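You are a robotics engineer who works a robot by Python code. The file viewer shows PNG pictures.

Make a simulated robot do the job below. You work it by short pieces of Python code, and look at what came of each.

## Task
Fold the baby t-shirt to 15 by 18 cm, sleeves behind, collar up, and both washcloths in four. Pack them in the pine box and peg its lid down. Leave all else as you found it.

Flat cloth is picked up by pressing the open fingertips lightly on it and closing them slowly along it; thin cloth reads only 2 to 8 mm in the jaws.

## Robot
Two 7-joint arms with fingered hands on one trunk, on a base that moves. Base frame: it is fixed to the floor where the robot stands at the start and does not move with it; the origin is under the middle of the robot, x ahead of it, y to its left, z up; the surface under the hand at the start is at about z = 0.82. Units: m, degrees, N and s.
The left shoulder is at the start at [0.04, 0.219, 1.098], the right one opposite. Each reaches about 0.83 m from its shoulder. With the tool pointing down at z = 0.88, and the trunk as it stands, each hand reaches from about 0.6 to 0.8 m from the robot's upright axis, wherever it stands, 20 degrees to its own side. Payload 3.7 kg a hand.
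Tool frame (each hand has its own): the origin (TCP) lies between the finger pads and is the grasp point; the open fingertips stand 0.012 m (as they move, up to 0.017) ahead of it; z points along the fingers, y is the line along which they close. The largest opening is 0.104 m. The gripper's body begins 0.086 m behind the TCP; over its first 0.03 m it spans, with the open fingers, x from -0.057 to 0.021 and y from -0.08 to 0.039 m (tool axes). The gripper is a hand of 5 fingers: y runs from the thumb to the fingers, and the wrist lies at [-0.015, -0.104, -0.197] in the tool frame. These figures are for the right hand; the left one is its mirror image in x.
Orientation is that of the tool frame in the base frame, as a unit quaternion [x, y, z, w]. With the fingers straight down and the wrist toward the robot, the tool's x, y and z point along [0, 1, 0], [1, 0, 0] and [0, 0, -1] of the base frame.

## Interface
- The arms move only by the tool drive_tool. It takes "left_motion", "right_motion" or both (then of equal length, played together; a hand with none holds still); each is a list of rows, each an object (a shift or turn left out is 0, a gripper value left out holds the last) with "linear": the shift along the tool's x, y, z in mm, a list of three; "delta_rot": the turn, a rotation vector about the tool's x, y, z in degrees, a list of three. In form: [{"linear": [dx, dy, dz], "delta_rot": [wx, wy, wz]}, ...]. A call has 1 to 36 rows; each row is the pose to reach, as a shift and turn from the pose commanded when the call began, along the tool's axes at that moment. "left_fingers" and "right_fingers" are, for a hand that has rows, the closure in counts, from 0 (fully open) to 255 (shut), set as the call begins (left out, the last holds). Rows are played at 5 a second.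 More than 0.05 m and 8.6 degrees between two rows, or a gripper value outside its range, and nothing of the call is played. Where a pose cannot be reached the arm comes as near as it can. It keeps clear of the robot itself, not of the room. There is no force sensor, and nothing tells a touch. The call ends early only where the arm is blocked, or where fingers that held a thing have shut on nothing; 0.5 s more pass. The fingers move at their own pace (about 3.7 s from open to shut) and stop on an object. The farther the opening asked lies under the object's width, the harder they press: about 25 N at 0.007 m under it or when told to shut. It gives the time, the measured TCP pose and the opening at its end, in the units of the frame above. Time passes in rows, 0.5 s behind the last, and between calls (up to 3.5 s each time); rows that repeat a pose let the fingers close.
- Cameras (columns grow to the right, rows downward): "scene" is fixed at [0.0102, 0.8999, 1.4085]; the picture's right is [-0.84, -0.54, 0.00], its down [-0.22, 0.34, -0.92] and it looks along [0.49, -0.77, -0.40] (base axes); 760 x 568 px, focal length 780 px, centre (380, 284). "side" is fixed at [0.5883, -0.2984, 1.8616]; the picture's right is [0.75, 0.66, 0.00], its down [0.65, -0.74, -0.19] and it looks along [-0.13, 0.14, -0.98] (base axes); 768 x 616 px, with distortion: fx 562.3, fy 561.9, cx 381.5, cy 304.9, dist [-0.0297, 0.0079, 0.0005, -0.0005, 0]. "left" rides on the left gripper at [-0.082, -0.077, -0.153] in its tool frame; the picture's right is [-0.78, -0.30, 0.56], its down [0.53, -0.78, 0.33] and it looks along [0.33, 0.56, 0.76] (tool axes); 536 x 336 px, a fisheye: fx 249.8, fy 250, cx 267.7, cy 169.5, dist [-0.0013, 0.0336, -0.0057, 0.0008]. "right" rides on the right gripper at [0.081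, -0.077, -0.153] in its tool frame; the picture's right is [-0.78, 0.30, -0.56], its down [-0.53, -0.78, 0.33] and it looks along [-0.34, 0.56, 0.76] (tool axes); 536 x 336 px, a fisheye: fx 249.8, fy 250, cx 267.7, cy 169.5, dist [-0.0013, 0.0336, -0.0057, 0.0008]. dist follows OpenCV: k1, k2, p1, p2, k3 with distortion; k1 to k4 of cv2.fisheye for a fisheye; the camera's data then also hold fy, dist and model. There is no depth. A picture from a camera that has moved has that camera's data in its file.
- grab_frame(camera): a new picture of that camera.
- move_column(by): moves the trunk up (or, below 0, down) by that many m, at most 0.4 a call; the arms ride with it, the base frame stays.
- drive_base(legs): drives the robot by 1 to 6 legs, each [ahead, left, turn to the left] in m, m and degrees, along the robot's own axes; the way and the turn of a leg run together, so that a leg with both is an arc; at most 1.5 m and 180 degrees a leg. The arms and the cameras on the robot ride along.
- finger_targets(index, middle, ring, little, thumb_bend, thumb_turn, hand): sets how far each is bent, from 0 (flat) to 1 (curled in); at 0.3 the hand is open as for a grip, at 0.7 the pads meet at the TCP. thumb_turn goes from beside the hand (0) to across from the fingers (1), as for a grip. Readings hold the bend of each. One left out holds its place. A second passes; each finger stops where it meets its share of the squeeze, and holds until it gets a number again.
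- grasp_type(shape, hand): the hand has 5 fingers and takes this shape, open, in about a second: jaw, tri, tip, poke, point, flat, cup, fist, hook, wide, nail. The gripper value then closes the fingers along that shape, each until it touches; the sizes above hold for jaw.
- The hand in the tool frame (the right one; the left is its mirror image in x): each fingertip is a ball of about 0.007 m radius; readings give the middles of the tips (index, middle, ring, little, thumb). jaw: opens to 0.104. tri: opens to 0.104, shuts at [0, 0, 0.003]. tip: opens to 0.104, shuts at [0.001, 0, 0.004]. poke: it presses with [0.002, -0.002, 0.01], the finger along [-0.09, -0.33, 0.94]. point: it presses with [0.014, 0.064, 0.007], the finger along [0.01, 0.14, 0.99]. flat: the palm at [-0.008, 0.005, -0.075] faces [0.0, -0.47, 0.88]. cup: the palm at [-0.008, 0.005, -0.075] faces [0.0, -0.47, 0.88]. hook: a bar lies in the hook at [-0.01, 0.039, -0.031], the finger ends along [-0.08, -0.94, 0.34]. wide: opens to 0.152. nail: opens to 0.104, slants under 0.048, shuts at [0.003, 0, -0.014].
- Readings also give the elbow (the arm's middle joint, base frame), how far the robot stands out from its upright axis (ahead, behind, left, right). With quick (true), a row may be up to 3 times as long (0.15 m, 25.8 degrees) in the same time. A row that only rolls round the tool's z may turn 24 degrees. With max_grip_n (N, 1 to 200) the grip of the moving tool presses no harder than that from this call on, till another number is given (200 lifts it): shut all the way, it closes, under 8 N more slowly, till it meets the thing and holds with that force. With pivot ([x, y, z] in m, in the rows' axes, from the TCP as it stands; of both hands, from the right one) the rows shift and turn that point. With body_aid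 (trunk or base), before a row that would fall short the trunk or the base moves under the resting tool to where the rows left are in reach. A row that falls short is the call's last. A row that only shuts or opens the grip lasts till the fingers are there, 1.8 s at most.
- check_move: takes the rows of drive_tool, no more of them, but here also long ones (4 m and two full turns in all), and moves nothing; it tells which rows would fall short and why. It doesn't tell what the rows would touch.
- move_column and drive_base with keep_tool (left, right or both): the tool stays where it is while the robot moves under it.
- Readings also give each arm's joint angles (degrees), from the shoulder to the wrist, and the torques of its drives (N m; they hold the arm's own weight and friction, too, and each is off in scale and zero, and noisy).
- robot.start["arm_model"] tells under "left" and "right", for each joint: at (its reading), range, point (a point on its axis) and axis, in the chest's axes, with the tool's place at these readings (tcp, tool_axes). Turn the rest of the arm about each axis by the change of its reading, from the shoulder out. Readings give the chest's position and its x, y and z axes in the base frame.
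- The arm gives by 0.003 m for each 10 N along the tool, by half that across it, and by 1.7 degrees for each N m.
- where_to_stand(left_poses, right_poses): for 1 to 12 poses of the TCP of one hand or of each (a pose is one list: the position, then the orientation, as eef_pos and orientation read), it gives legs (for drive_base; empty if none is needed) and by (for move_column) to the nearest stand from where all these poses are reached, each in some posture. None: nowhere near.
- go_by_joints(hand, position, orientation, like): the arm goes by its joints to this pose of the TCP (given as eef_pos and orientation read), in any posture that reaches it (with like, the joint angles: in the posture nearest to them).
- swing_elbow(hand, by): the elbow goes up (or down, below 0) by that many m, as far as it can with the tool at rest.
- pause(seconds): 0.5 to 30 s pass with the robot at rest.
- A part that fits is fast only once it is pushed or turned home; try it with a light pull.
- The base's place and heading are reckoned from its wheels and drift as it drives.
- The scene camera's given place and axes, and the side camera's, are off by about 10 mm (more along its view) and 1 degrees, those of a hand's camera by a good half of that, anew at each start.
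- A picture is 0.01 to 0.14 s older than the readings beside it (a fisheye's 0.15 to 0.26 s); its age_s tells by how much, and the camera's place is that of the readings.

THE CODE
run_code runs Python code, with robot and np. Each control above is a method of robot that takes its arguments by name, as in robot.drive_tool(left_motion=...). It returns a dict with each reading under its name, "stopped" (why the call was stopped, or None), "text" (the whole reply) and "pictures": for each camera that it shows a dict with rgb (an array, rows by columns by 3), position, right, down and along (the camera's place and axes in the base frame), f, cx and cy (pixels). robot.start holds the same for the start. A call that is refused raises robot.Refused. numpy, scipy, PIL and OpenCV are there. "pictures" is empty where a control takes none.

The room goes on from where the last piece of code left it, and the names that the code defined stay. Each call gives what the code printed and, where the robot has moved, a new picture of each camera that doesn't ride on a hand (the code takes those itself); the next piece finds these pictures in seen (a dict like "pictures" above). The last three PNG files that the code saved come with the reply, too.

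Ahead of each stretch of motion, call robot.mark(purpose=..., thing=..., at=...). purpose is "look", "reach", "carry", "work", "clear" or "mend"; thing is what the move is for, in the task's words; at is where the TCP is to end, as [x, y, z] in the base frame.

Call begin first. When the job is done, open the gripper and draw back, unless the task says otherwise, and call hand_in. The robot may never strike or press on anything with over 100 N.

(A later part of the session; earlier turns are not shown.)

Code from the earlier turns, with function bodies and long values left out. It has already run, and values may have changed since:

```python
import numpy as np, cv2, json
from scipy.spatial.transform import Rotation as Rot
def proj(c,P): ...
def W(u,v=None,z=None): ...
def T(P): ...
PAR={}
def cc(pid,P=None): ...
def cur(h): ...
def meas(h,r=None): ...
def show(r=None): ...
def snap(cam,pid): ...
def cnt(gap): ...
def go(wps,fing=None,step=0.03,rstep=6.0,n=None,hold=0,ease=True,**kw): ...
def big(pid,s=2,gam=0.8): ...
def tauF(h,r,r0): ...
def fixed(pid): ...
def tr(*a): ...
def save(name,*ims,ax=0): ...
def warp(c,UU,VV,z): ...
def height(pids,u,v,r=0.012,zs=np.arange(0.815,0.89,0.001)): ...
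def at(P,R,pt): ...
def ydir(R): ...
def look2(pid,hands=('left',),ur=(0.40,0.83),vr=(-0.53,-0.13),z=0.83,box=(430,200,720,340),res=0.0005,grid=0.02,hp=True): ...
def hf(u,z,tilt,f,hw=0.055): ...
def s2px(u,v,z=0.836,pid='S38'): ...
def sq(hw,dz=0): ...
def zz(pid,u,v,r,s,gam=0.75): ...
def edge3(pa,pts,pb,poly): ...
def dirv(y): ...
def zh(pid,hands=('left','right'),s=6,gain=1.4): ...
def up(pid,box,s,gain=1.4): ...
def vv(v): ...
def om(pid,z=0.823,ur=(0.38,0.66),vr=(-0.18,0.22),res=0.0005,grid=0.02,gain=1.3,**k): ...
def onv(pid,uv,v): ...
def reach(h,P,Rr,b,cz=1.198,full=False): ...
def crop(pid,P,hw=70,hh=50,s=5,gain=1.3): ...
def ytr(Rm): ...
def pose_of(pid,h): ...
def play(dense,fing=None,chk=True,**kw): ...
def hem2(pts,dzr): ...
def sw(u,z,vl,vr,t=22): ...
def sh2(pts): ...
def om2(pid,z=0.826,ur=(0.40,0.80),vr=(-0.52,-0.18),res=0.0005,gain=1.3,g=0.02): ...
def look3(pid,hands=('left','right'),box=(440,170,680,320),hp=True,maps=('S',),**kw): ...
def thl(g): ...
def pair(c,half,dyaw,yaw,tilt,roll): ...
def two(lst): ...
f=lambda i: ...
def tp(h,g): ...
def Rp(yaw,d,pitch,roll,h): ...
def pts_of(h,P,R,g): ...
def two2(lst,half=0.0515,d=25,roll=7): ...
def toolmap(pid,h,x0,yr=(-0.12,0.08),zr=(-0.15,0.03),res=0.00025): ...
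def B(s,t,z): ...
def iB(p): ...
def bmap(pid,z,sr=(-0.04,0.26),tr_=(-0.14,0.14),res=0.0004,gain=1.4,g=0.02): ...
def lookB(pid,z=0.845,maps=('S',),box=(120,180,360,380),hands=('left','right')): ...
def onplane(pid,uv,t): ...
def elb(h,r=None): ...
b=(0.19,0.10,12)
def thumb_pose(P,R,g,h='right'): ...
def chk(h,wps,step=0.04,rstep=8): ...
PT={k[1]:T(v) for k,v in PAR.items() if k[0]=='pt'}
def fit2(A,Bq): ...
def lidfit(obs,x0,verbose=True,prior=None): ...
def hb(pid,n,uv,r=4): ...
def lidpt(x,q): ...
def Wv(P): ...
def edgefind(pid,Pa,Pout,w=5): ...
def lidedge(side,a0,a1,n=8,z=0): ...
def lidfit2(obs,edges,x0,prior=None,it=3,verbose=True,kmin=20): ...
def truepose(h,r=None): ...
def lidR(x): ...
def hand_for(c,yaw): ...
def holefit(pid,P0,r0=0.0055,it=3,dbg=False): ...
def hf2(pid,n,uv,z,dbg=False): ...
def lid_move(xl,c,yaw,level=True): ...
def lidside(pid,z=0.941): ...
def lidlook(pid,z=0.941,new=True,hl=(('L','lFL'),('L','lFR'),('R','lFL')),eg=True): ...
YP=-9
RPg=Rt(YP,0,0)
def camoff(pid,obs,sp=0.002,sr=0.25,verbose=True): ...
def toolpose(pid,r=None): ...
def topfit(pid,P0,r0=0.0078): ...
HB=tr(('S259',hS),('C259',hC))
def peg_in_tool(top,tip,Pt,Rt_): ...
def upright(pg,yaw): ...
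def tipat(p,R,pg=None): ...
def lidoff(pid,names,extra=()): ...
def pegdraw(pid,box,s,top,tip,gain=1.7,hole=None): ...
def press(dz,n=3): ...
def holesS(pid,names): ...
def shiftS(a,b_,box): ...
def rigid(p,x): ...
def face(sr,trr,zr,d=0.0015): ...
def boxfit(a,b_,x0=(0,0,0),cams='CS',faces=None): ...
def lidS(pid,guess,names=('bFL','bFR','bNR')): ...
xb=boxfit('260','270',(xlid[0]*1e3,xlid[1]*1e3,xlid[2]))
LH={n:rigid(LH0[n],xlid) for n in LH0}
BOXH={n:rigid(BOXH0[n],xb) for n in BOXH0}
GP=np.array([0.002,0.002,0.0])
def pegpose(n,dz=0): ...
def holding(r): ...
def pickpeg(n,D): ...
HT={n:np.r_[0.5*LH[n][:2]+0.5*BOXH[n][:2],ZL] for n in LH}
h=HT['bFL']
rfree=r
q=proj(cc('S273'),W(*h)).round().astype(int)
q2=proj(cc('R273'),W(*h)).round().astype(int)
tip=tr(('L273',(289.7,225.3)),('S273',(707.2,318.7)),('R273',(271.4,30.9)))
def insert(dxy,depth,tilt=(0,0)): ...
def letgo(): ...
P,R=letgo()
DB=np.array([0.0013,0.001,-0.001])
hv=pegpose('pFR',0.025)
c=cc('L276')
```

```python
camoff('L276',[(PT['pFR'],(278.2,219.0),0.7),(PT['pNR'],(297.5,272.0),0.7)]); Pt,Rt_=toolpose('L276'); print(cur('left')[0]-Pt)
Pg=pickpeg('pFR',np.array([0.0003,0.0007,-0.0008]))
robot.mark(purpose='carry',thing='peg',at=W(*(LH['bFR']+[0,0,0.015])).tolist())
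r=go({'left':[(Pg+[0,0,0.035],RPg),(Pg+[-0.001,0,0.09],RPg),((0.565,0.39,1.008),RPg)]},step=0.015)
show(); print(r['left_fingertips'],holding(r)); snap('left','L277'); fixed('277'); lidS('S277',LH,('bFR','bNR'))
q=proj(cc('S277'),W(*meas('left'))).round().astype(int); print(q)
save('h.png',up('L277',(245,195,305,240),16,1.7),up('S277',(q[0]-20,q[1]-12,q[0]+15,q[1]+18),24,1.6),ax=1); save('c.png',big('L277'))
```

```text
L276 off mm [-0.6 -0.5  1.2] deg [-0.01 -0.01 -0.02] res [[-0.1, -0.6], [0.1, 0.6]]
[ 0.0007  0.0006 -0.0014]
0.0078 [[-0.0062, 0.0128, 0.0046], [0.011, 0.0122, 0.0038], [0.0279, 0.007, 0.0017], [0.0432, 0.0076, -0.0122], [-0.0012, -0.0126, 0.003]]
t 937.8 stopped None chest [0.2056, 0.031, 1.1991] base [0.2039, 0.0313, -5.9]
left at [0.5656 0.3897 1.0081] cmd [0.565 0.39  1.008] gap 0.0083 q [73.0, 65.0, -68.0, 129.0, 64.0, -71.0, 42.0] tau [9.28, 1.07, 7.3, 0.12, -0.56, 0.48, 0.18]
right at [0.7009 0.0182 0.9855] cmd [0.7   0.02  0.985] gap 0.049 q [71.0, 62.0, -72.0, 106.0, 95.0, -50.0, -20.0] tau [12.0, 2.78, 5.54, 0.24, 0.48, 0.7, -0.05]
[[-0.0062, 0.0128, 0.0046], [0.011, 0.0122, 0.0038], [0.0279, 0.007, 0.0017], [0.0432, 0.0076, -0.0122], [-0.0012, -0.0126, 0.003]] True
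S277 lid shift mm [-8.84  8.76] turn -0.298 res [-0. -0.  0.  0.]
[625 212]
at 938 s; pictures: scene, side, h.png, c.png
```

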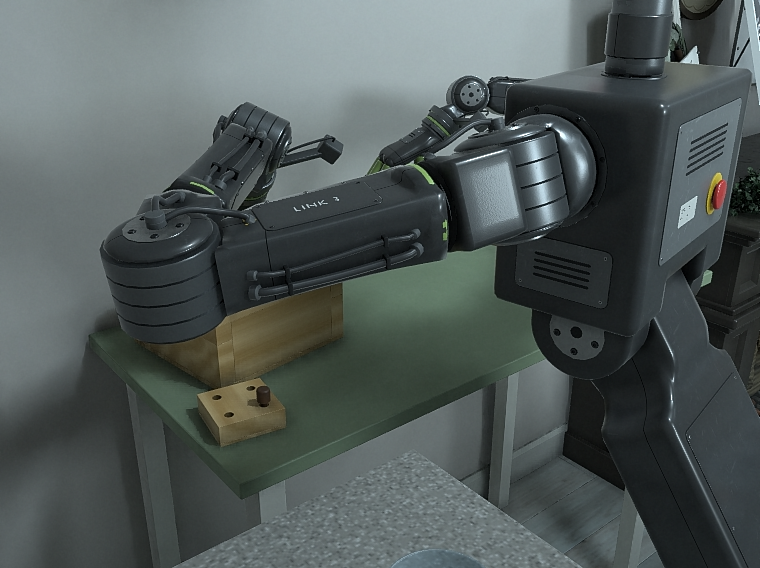

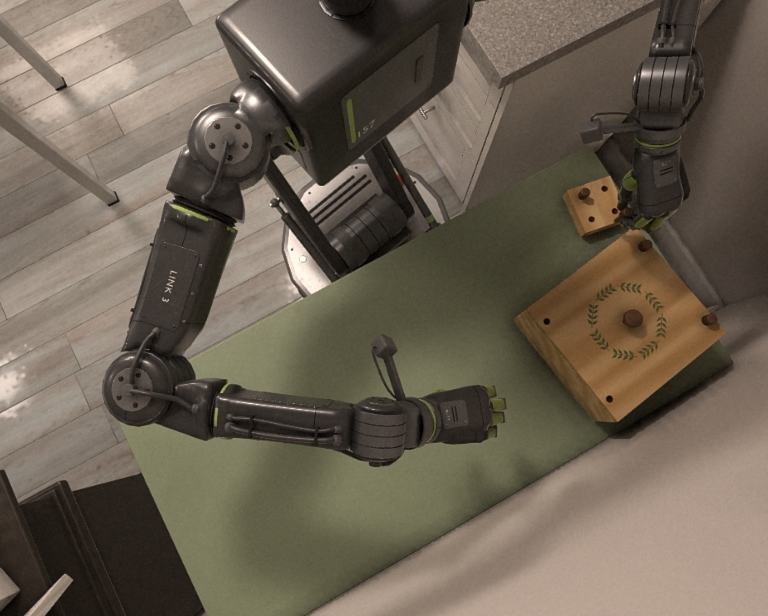

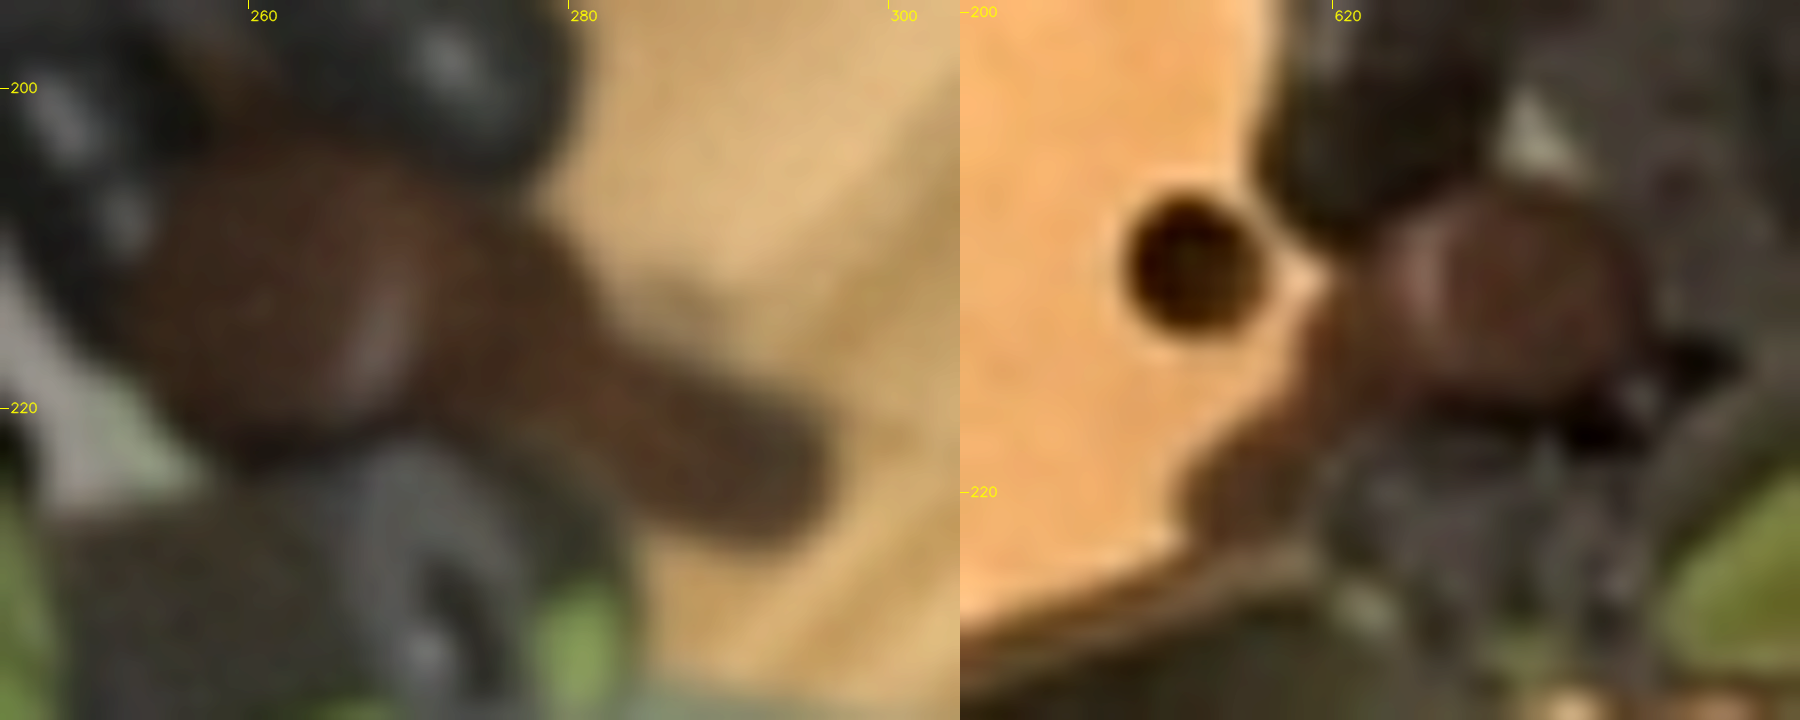

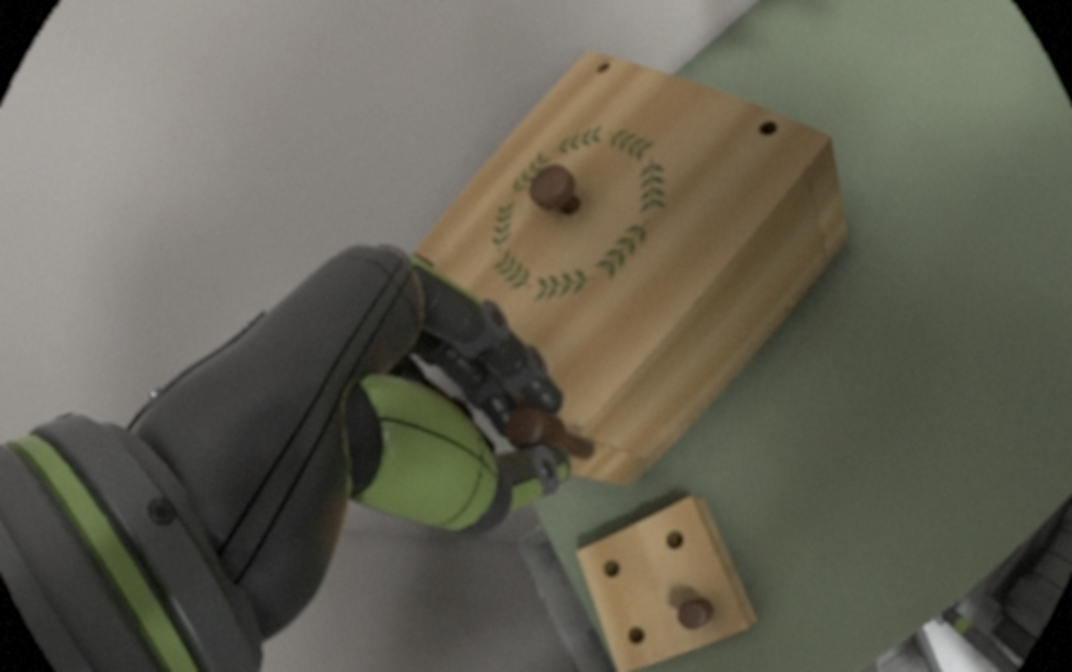

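```python
lidoff('L277',['bNR','bFR'],[(HB,holefit('L277',HB),0.4)]); Pt,Rt_=toolpose('L277'); print(Pt,meas('left'))
top=tr(('L277',(261.3,212.8)),('S277',(628.3,211.8))); tip=tr(('L277',(292.0,223.7)),('S277',(616.0,220.7)))
PG=peg_in_tool(top,tip,Pt,Rt_); print(np.linalg.norm(top-tip),PG)
DCOR=np.array([0.0025,0.0012,-0.0016]); print(cur('left')[0]-Pt)
RI=upright(PG,YP); h=HT['bFR']
r=go({'left':[tipat((0.70,0.29,0.988),RI),tipat(h+[-0.012,0.006,0.028],RI),tipat(h+[0,0,0.005],RI)]},step=0.026)
show(); print(r['left_fingertips'],holding(r)); rfree=r
snap('left','L278'); snap('right','R278'); fixed('278')
q=proj(cc('S278'),W(*h)).round().astype(int); q2=proj(cc('R278'),W(*h)).round().astype(int); q3=proj(cc('C278'),W(*h)).round().astype(int); print(q,q2,q3)
save('h.png',up('L278',(245,195,305,240),16,1.7),up('S278',(q[0]-10,q[1]-17,q[0]+25,q[1]+13),24,1.6),ax=1); save('c.png',big('L278'),up('R278',(q2[0]-25,max(q2[1]-40,0),q2[0]+45,q2[1]+10),14,1.5))
```

```text
L277 off mm [-1.7  0.8  0.8] deg [-0.03 -0.08  0.05] res [[-0.0, 0.2], [-0.1, -0.3], [0.1, 0.1]]
[0.564  0.3905 1.009 ] [0.5656 0.3897 1.0081]
[0.5689 0.3928 1.0107] [[0.1, -0.0], [0.0, -0.0]]
[0.5674 0.3924 0.965 ] [[0.4, -0.1], [0.2, -0.1]]
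0.04580278691985248 (array([ 0.003 ,  0.0044, -0.0017]), array([0.0022, 0.0031, 0.0441]))
[ 0.001  -0.0005 -0.001 ]
t 942.0 stopped None chest [0.2065, 0.0294, 1.1991] base [0.2039, 0.0313, -5.9]
left at [0.811  0.2309 0.9836] cmd [0.811  0.2315 0.9836] gap 0.0087 q [80.0, 13.0, -76.0, 69.0, 54.0, -65.0, 36.0] tau [17.51, -1.26, 7.23, 1.78, -0.39, 0.49, 0.13]
right at [0.7008 0.0171 0.9852] cmd [0.7   0.02  0.985] gap 0.049 q [71.0, 62.0, -72.0, 107.0, 95.0, -50.0, -19.0] tau [12.16, 2.1, 5.64, 0.31, 0.5, 0.71, -0.06]
[[-0.0073, 0.0121, 0.0033], [0.011, 0.0122, 0.0038], [0.0279, 0.007, 0.0017], [0.0432, 0.0076, -0.0122], [0.0014, -0.012, 0.0027]] True
[609 399] [298 108] [257 242]
at 942 s; pictures: scene, side, h.png, c.png
```

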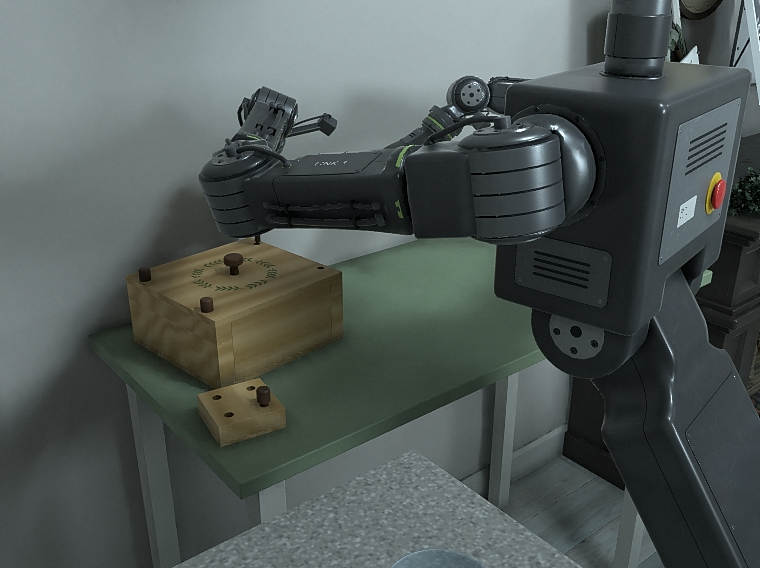

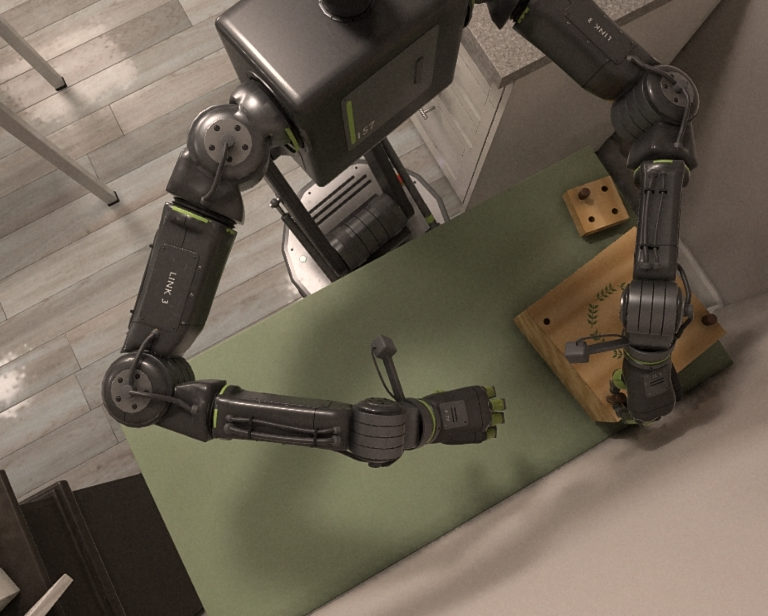

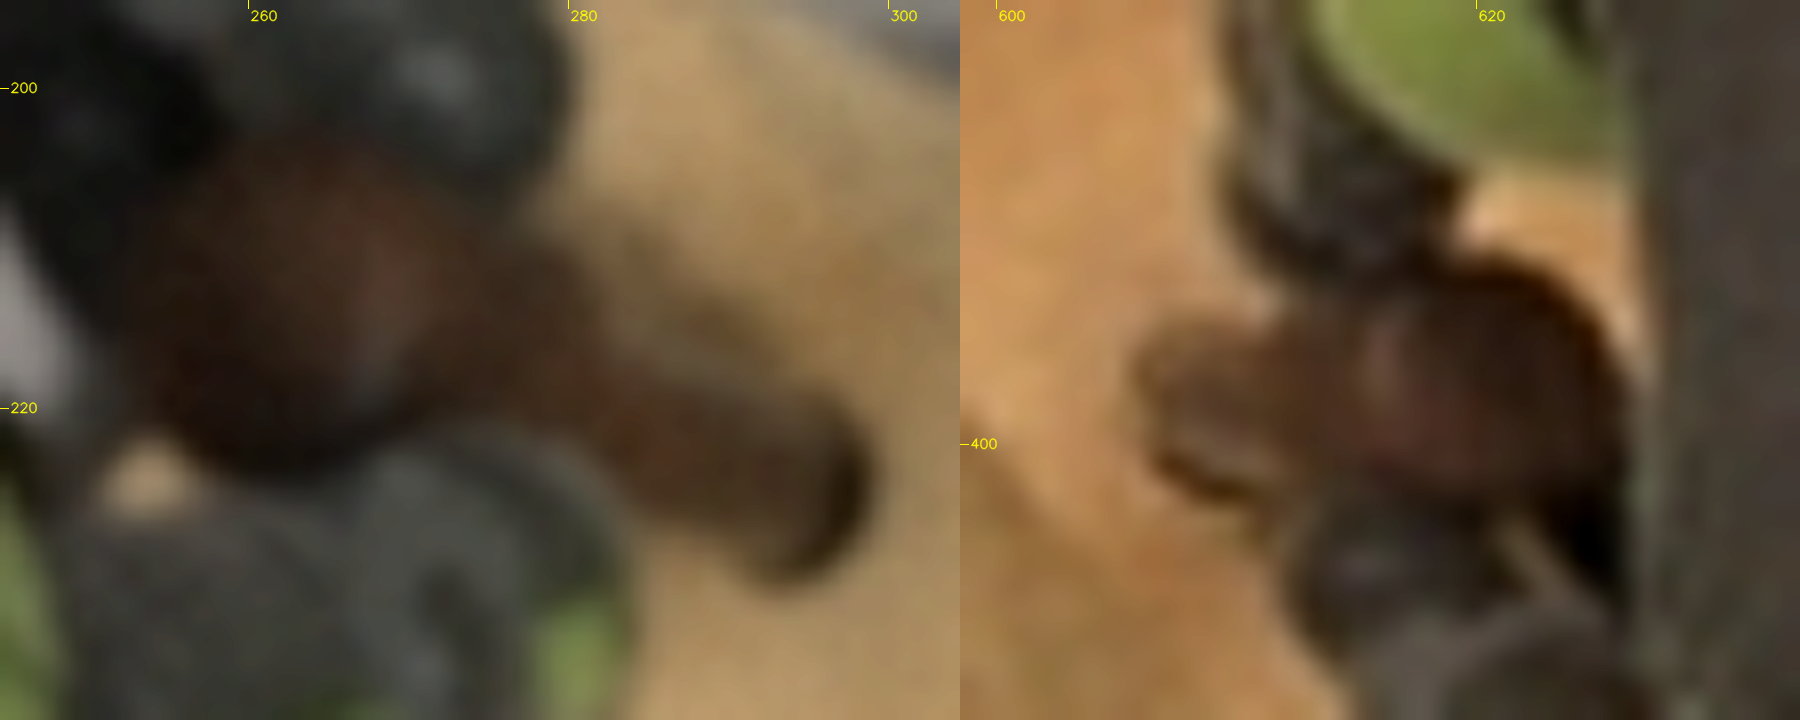

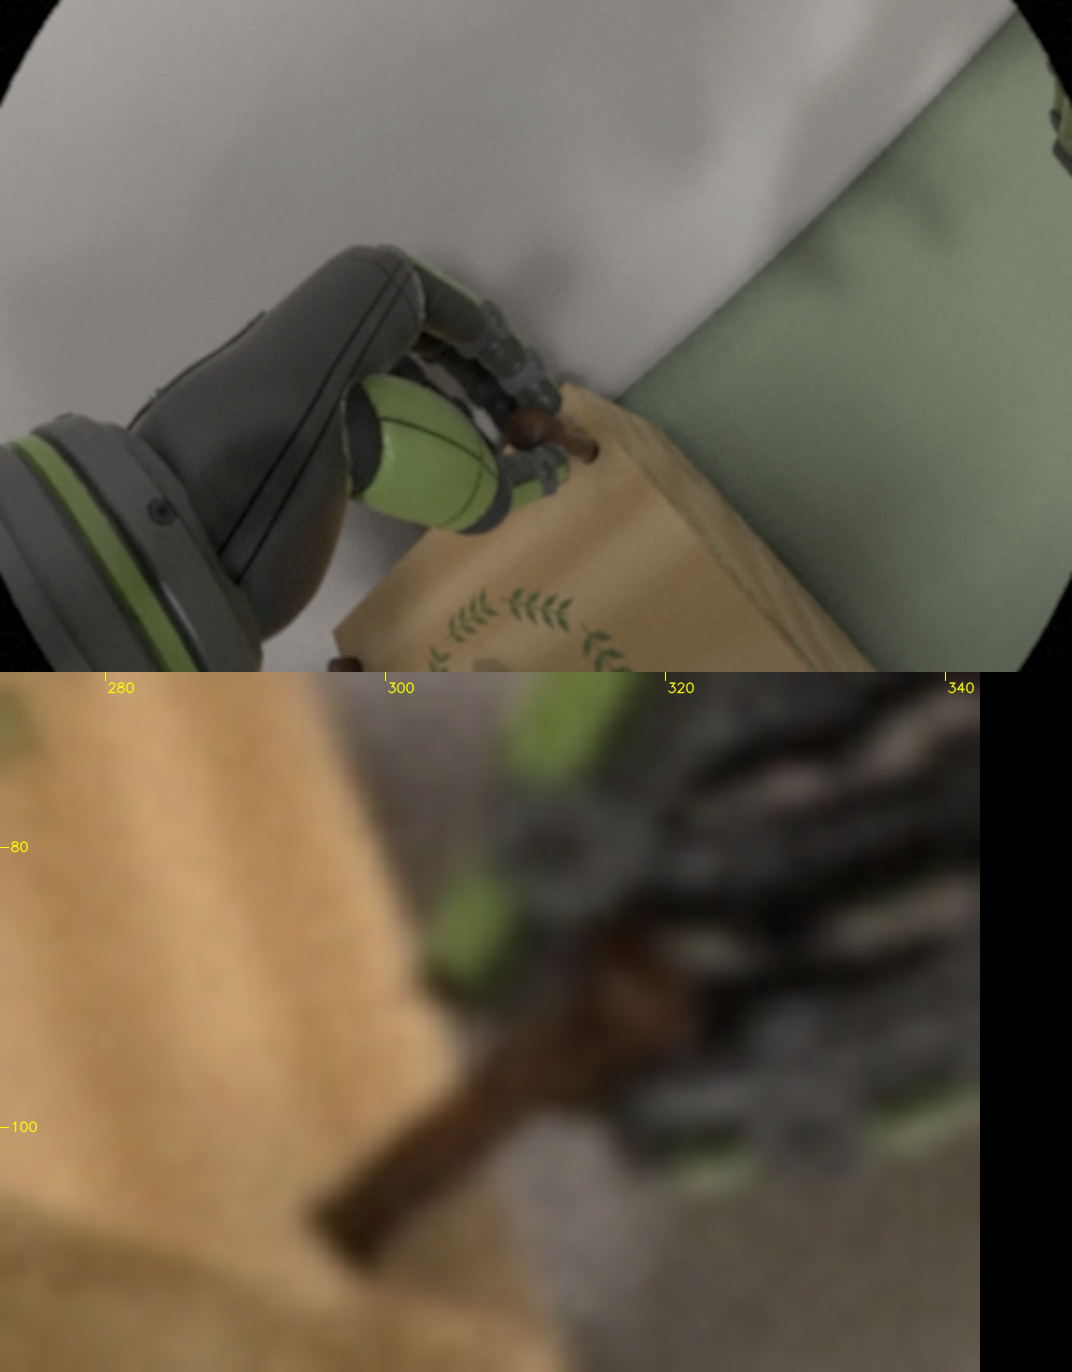

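```python
print(LH,BOXH,HT,PG,DCOR,DB,h,tip)
print(cur('left'),meas('left'))
```

```text
{'bNL': array([0.6242, 0.4227, 0.9363]), 'bFL': array([0.7818, 0.4452, 0.9363]), 'bFR': array([0.8124, 0.2327, 0.9363]), 'bNR': array([0.6551, 0.2103, 0.9363])} {'bNL': array([0.6256, 0.4229, 0.9245]), 'bFL': array([0.7833, 0.4454, 0.9245]), 'bFR': array([0.814 , 0.2326, 0.9245]), 'bNR': array([0.6563, 0.2097, 0.9245])} {'bNL': array([0.6249, 0.4228, 0.9363]), 'bFL': array([0.7826, 0.4453, 0.9363]), 'bFR': array([0.8132, 0.2326, 0.9363]), 'bNR': array([0.6557, 0.21  , 0.9363])} (array([ 0.003 ,  0.0044, -0.0017]), array([0.0022, 0.0031, 0.0441])) [ 0.0025  0.0012 -0.0016] [ 0.0013  0.001  -0.001 ] [0.8132 0.2326 0.9363] [0.5674 0.3924 0.965 ]
(array([0.811 , 0.2315, 0.9836]), array([[ 0.4784,  0.8775,  0.0335],
       [ 0.878 , -0.4787,  0.0013],
       [ 0.0172,  0.0288, -0.9994]])) [0.811  0.2309 0.9836]
at 942 s; pictures: none, as the robot has not moved
```

```python
lidoff('L278',[],[(LH['bFR'],(293.7,225.0),0.4)])
lidoff('R278',['bNR'],[(LH['bFR'],(297,108),0.6)])
top=tr(('L278',(261.3,213)),('S278',(620.5,397.3)),('R278',(319,90)))
tip=tr(('L278',(292,224)),('S278',(608.7,397.5)),('R278',(298,106)))
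tr(('L278',(293.7,225)),('S278',(609.4,398.8)),('R278',(297,108)))
Pt,Rtt=toolpose('L278'); tp2=Pt+T(Rtt@PG[0]); ti2=Pt+T(Rtt@PG[1]); print(tp2,ti2,h)
ims=[pegdraw('L278',(240,190,320,250),8,top,tip,hole=LH['bFR']),pegdraw('S278',(580,370,660,430),8,top,tip,hole=LH['bFR'])]
ims2=[pegdraw('R278',(270,70,350,130),8,top,tip,hole=LH['bFR']),pegdraw('C278',(217,202,297,262),8,top,tip,hole=LH['bFR'])]
save(np.vstack([np.hstack(ims),np.hstack(ims2)]),'a') if False else None
from PIL import Image
Image.fromarray(np.vstack([np.hstack(ims),np.hstack(ims2)])).save('a.png')
```

```text
L278 off mm [-1.8 -0.9 -1.2] deg [-0.03  0.14  0.01] res [[0.1, 0.0]]
R278 off mm [-0.6 -0.5  0.2] deg [-0.02 -0.06  0.04] res [[-0.1, 0.0], [0.3, -0.2]]
[0.8117 0.2312 0.986 ] [[0.4, 0.3], [-0.0, 0.8], [-0.3, -0.6]]
[0.8104 0.2317 0.9411] [[0.9, 1.2], [0.3, 0.3], [0.5, 0.1]]
[0.813  0.2334 0.9351] [[-0.1, 0.2], [-0.0, -0.1], [0.1, 0.1]]
[0.8136 0.2322 0.984 ] [0.8135 0.2323 0.9382] [0.8132 0.2326 0.9363]
at 942 s; pictures: a.png
```

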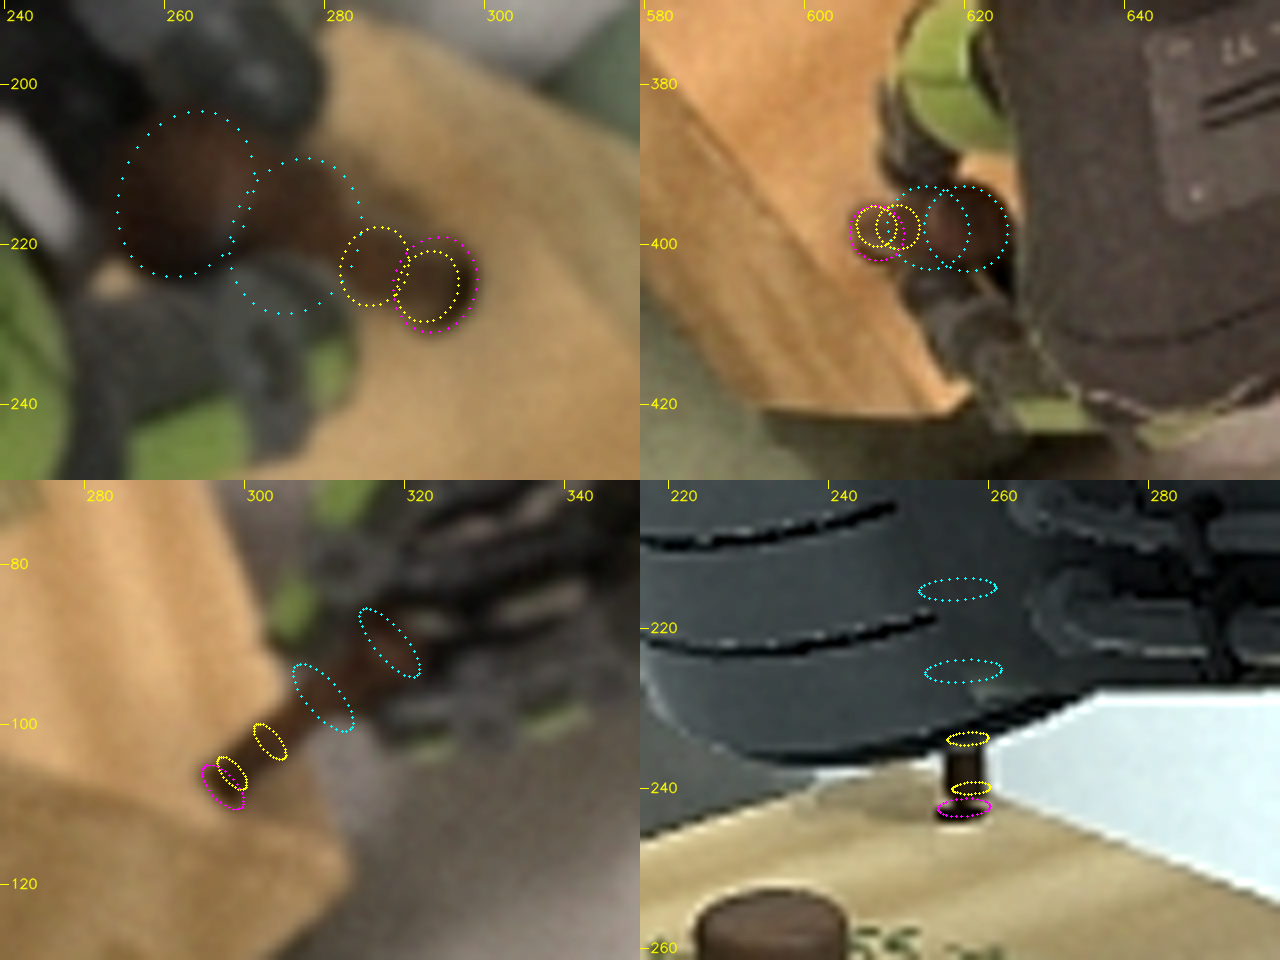

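```python
ims=[up('L278',(265,205,305,235),16,2.2),up('S278',(595,385,635,415),16,1.9)]
ims2=[up('R278',(285,85,325,115),16,2.2),up('C278',(237,222,277,252),16,1.5)]
Image.fromarray(np.vstack([np.hstack(ims),np.hstack(ims2)])).save('a.png')
for pid in ['L278','S278','R278','C278']:
    c=cc(pid); p0=proj(c,W(*h)); print(pid,p0.round(1),[(proj(c,W(*(h+d)))-p0).round(2).tolist() for d in np.eye(3)*0.001])
```

```text
L278 [293.4 224.3] [[-0.48, -0.87], [-0.82, 0.65], [-0.56, -0.18]]
S278 [609.3 399.1] [[0.33, 0.55], [0.52, -0.3], [0.24, -0.01]]
R278 [297.7 108.1] [[0.46, 0.23], [-0.09, -0.44], [0.41, -0.36]]
C278 [256.8 242.3] [[-0.3, -0.16], [-0.51, 0.13], [-0.04, -0.55]]
at 942 s; pictures: a.png
```

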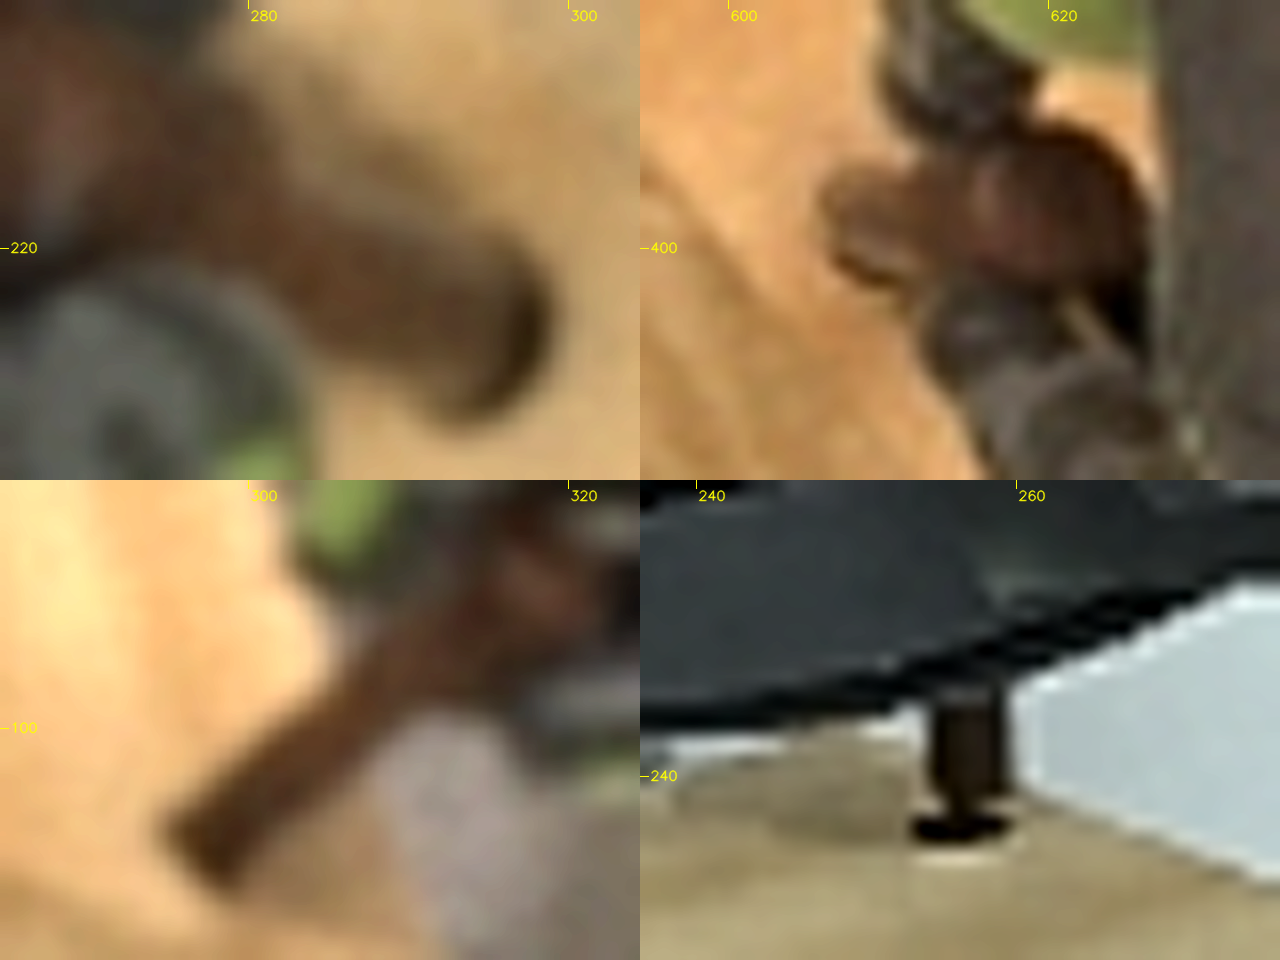

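```python
tip=np.array([0.8115,0.2320,0.9395])
robot.mark(purpose='work',thing='peg',at=W(*(cur('left')[0]+[0.0015,0.0007,-0.027])).tolist())
r=insert((0.0015,0.0007),0.027,(0,0))
snap('left','L279'); snap('right','R279'); fixed('279')
ims=[up('L279',(240,190,320,250),8,2.0),up('S279',(580,370,660,430),8,1.7)]
ims2=[up('R279',(270,70,350,130),8,2.0),up('C279',(217,202,297,262),8,1.5)]
Image.fromarray(np.vstack([np.hstack(ims),np.hstack(ims2)])).save('a.png')
```

```text
cmd [0.8125 0.2322 0.9566] meas [0.8128 0.2318 0.9564] F [-1.4  1.8  1.7] [[-0.0073, 0.0121, 0.0033], [0.011, 0.0122, 0.0038], [0.0279, 0.007, 0.0017], [0.0432, 0.0076, -0.0122], [0.0001, -0.0121, 0.0029]] True None
at 944 s; pictures: scene, side, a.png
```

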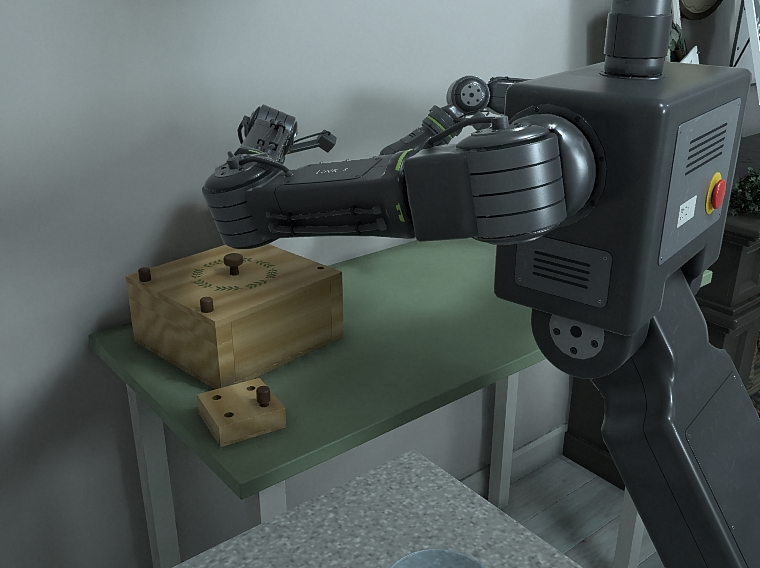

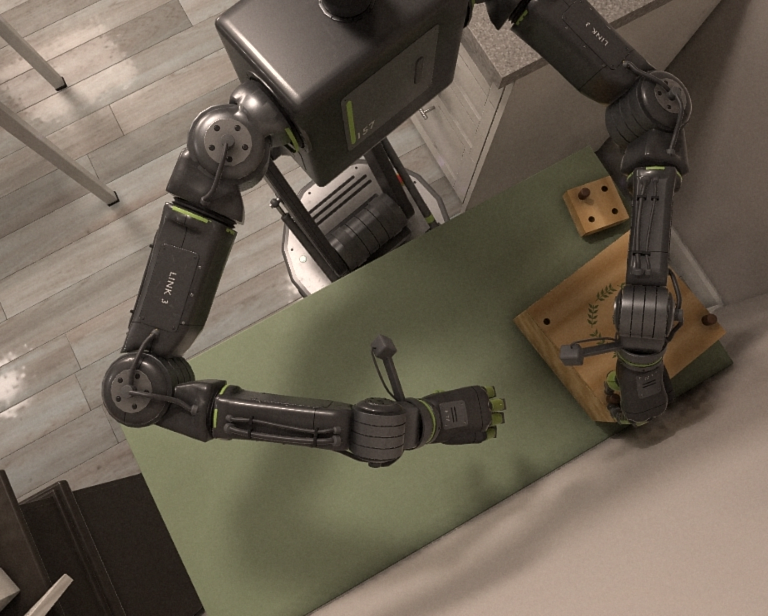

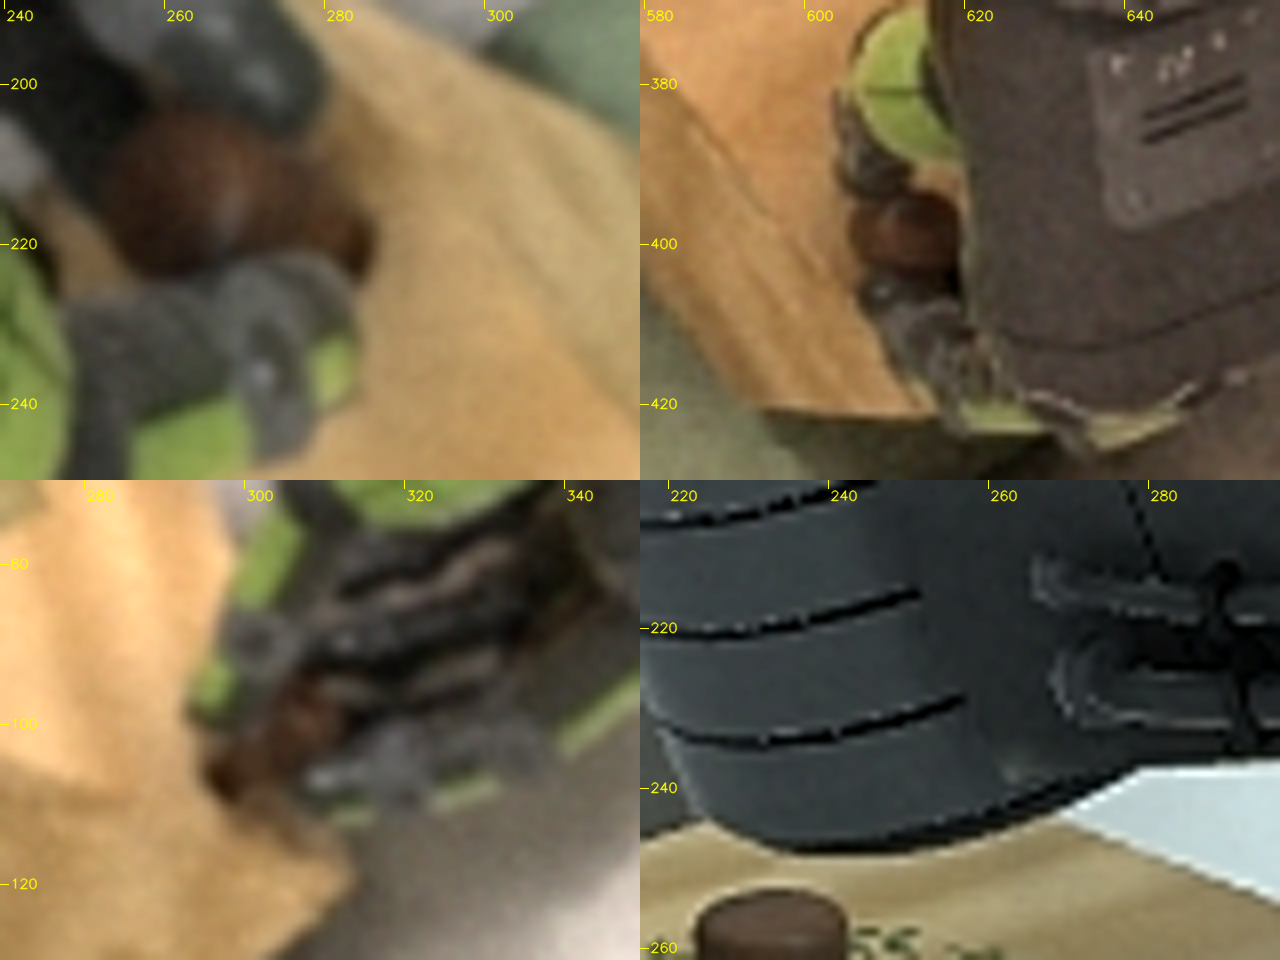

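```python
P,R=letgo()
Ph=pegpose('pNR',0.025)[0]+DB
print(Ph, np.degrees(Rot.from_matrix(R.T@RPg).magnitude()))
mid=np.array([0.55,0.39,1.0])
print(reach('left',Ph,RPg,b,full=True))
r=go({'left':[(P+[0,0,0.028],R)]},step=0.015)
snap('left','L280'); snap('right','R280'); fixed('280')
ims=[up('L280',(240,190,320,250),8,2.0),up('S280',(580,370,660,430),8,1.7)]
ims2=[up('R280',(270,70,350,130),8,2.0),up('C280',(217,202,297,262),8,1.5)]
Image.fromarray(np.vstack([np.hstack(ims),np.hstack(ims2)])).save('a.png')
```

```text
gap 0.0248
[0.4827 0.4206 0.893 ] 1.9205649462857628
(array([ 64.,  83., -90., 138.,  39., -47.,  51.]), 0.0001, array([0.171, 0.638, 1.174]))
at 947 s; pictures: scene, side, a.png
```

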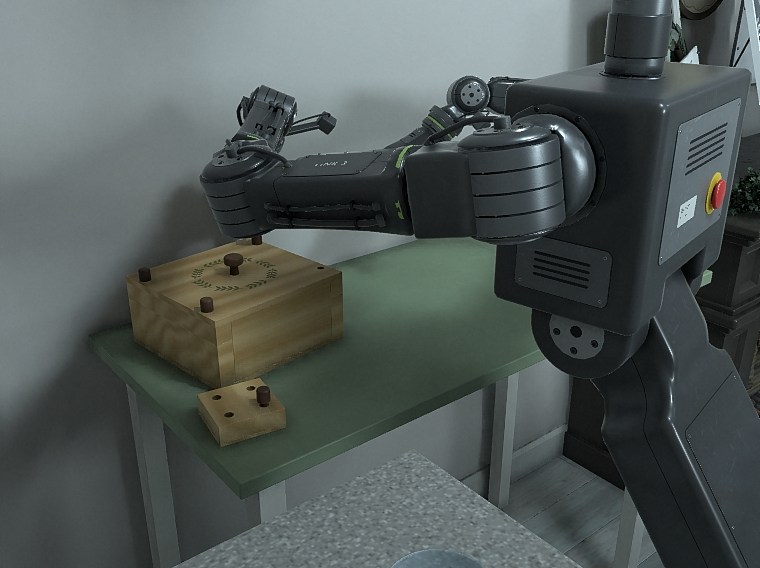

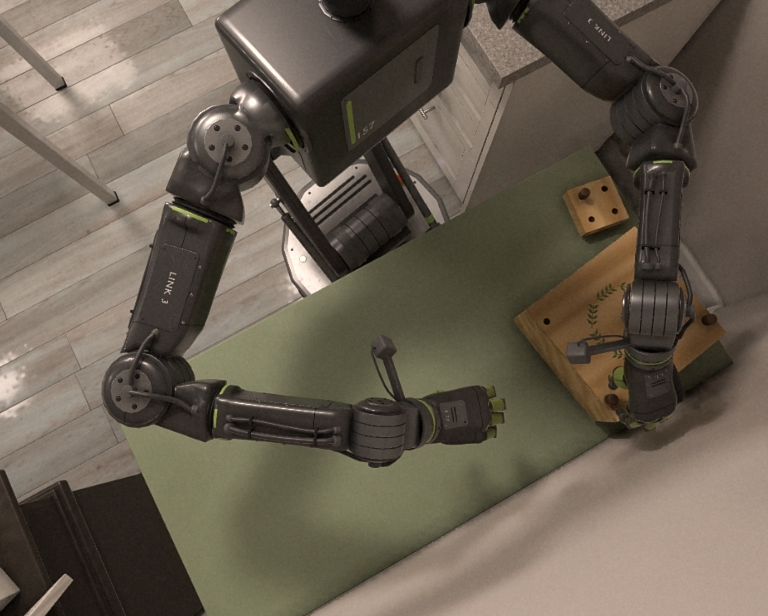

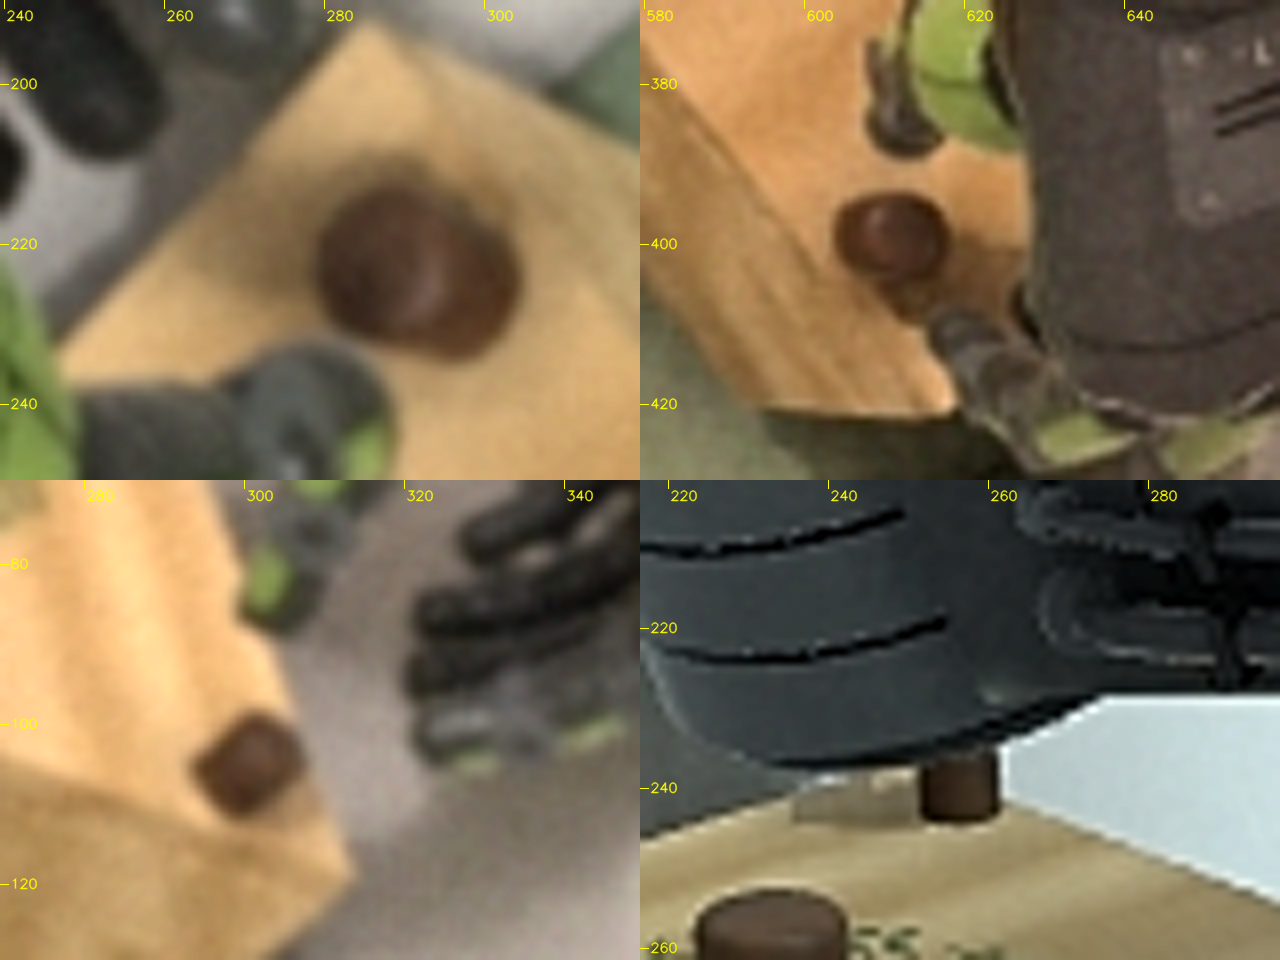

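```python
robot.mark(purpose='reach',thing='peg',at=W(*Ph).tolist())
r=go({'left':[(np.array([0.78,0.252,0.997]),RPg),(np.array([0.545,0.385,0.995]),RPg),(np.array([0.492,0.416,0.955]),RPg),(Ph,RPg)]},fing={'left':cnt(0.032)},step=0.035)
print(r['stopped'],meas('left'),elb(r) if False else '', r['left_finger_gap'])
snap('left','L281'); fixed('281')
top0=np.array([PT['pNR'][0],PT['pNR'][1],0.876])
print(PT['pNR'],HB,GP)
Image.fromarray(np.hstack([up('L281',(220,160,380,280),4,1.8),up('S281',(540,150,700,270),4,1.6)])).save('a.png')
```

```text
None [0.4821 0.4216 0.8934]  0.0299
[0.4837 0.4213 0.8746] [0.5381 0.4617 0.8504] [0.002 0.002 0.   ]
at 951 s; pictures: scene, side, a.png
```

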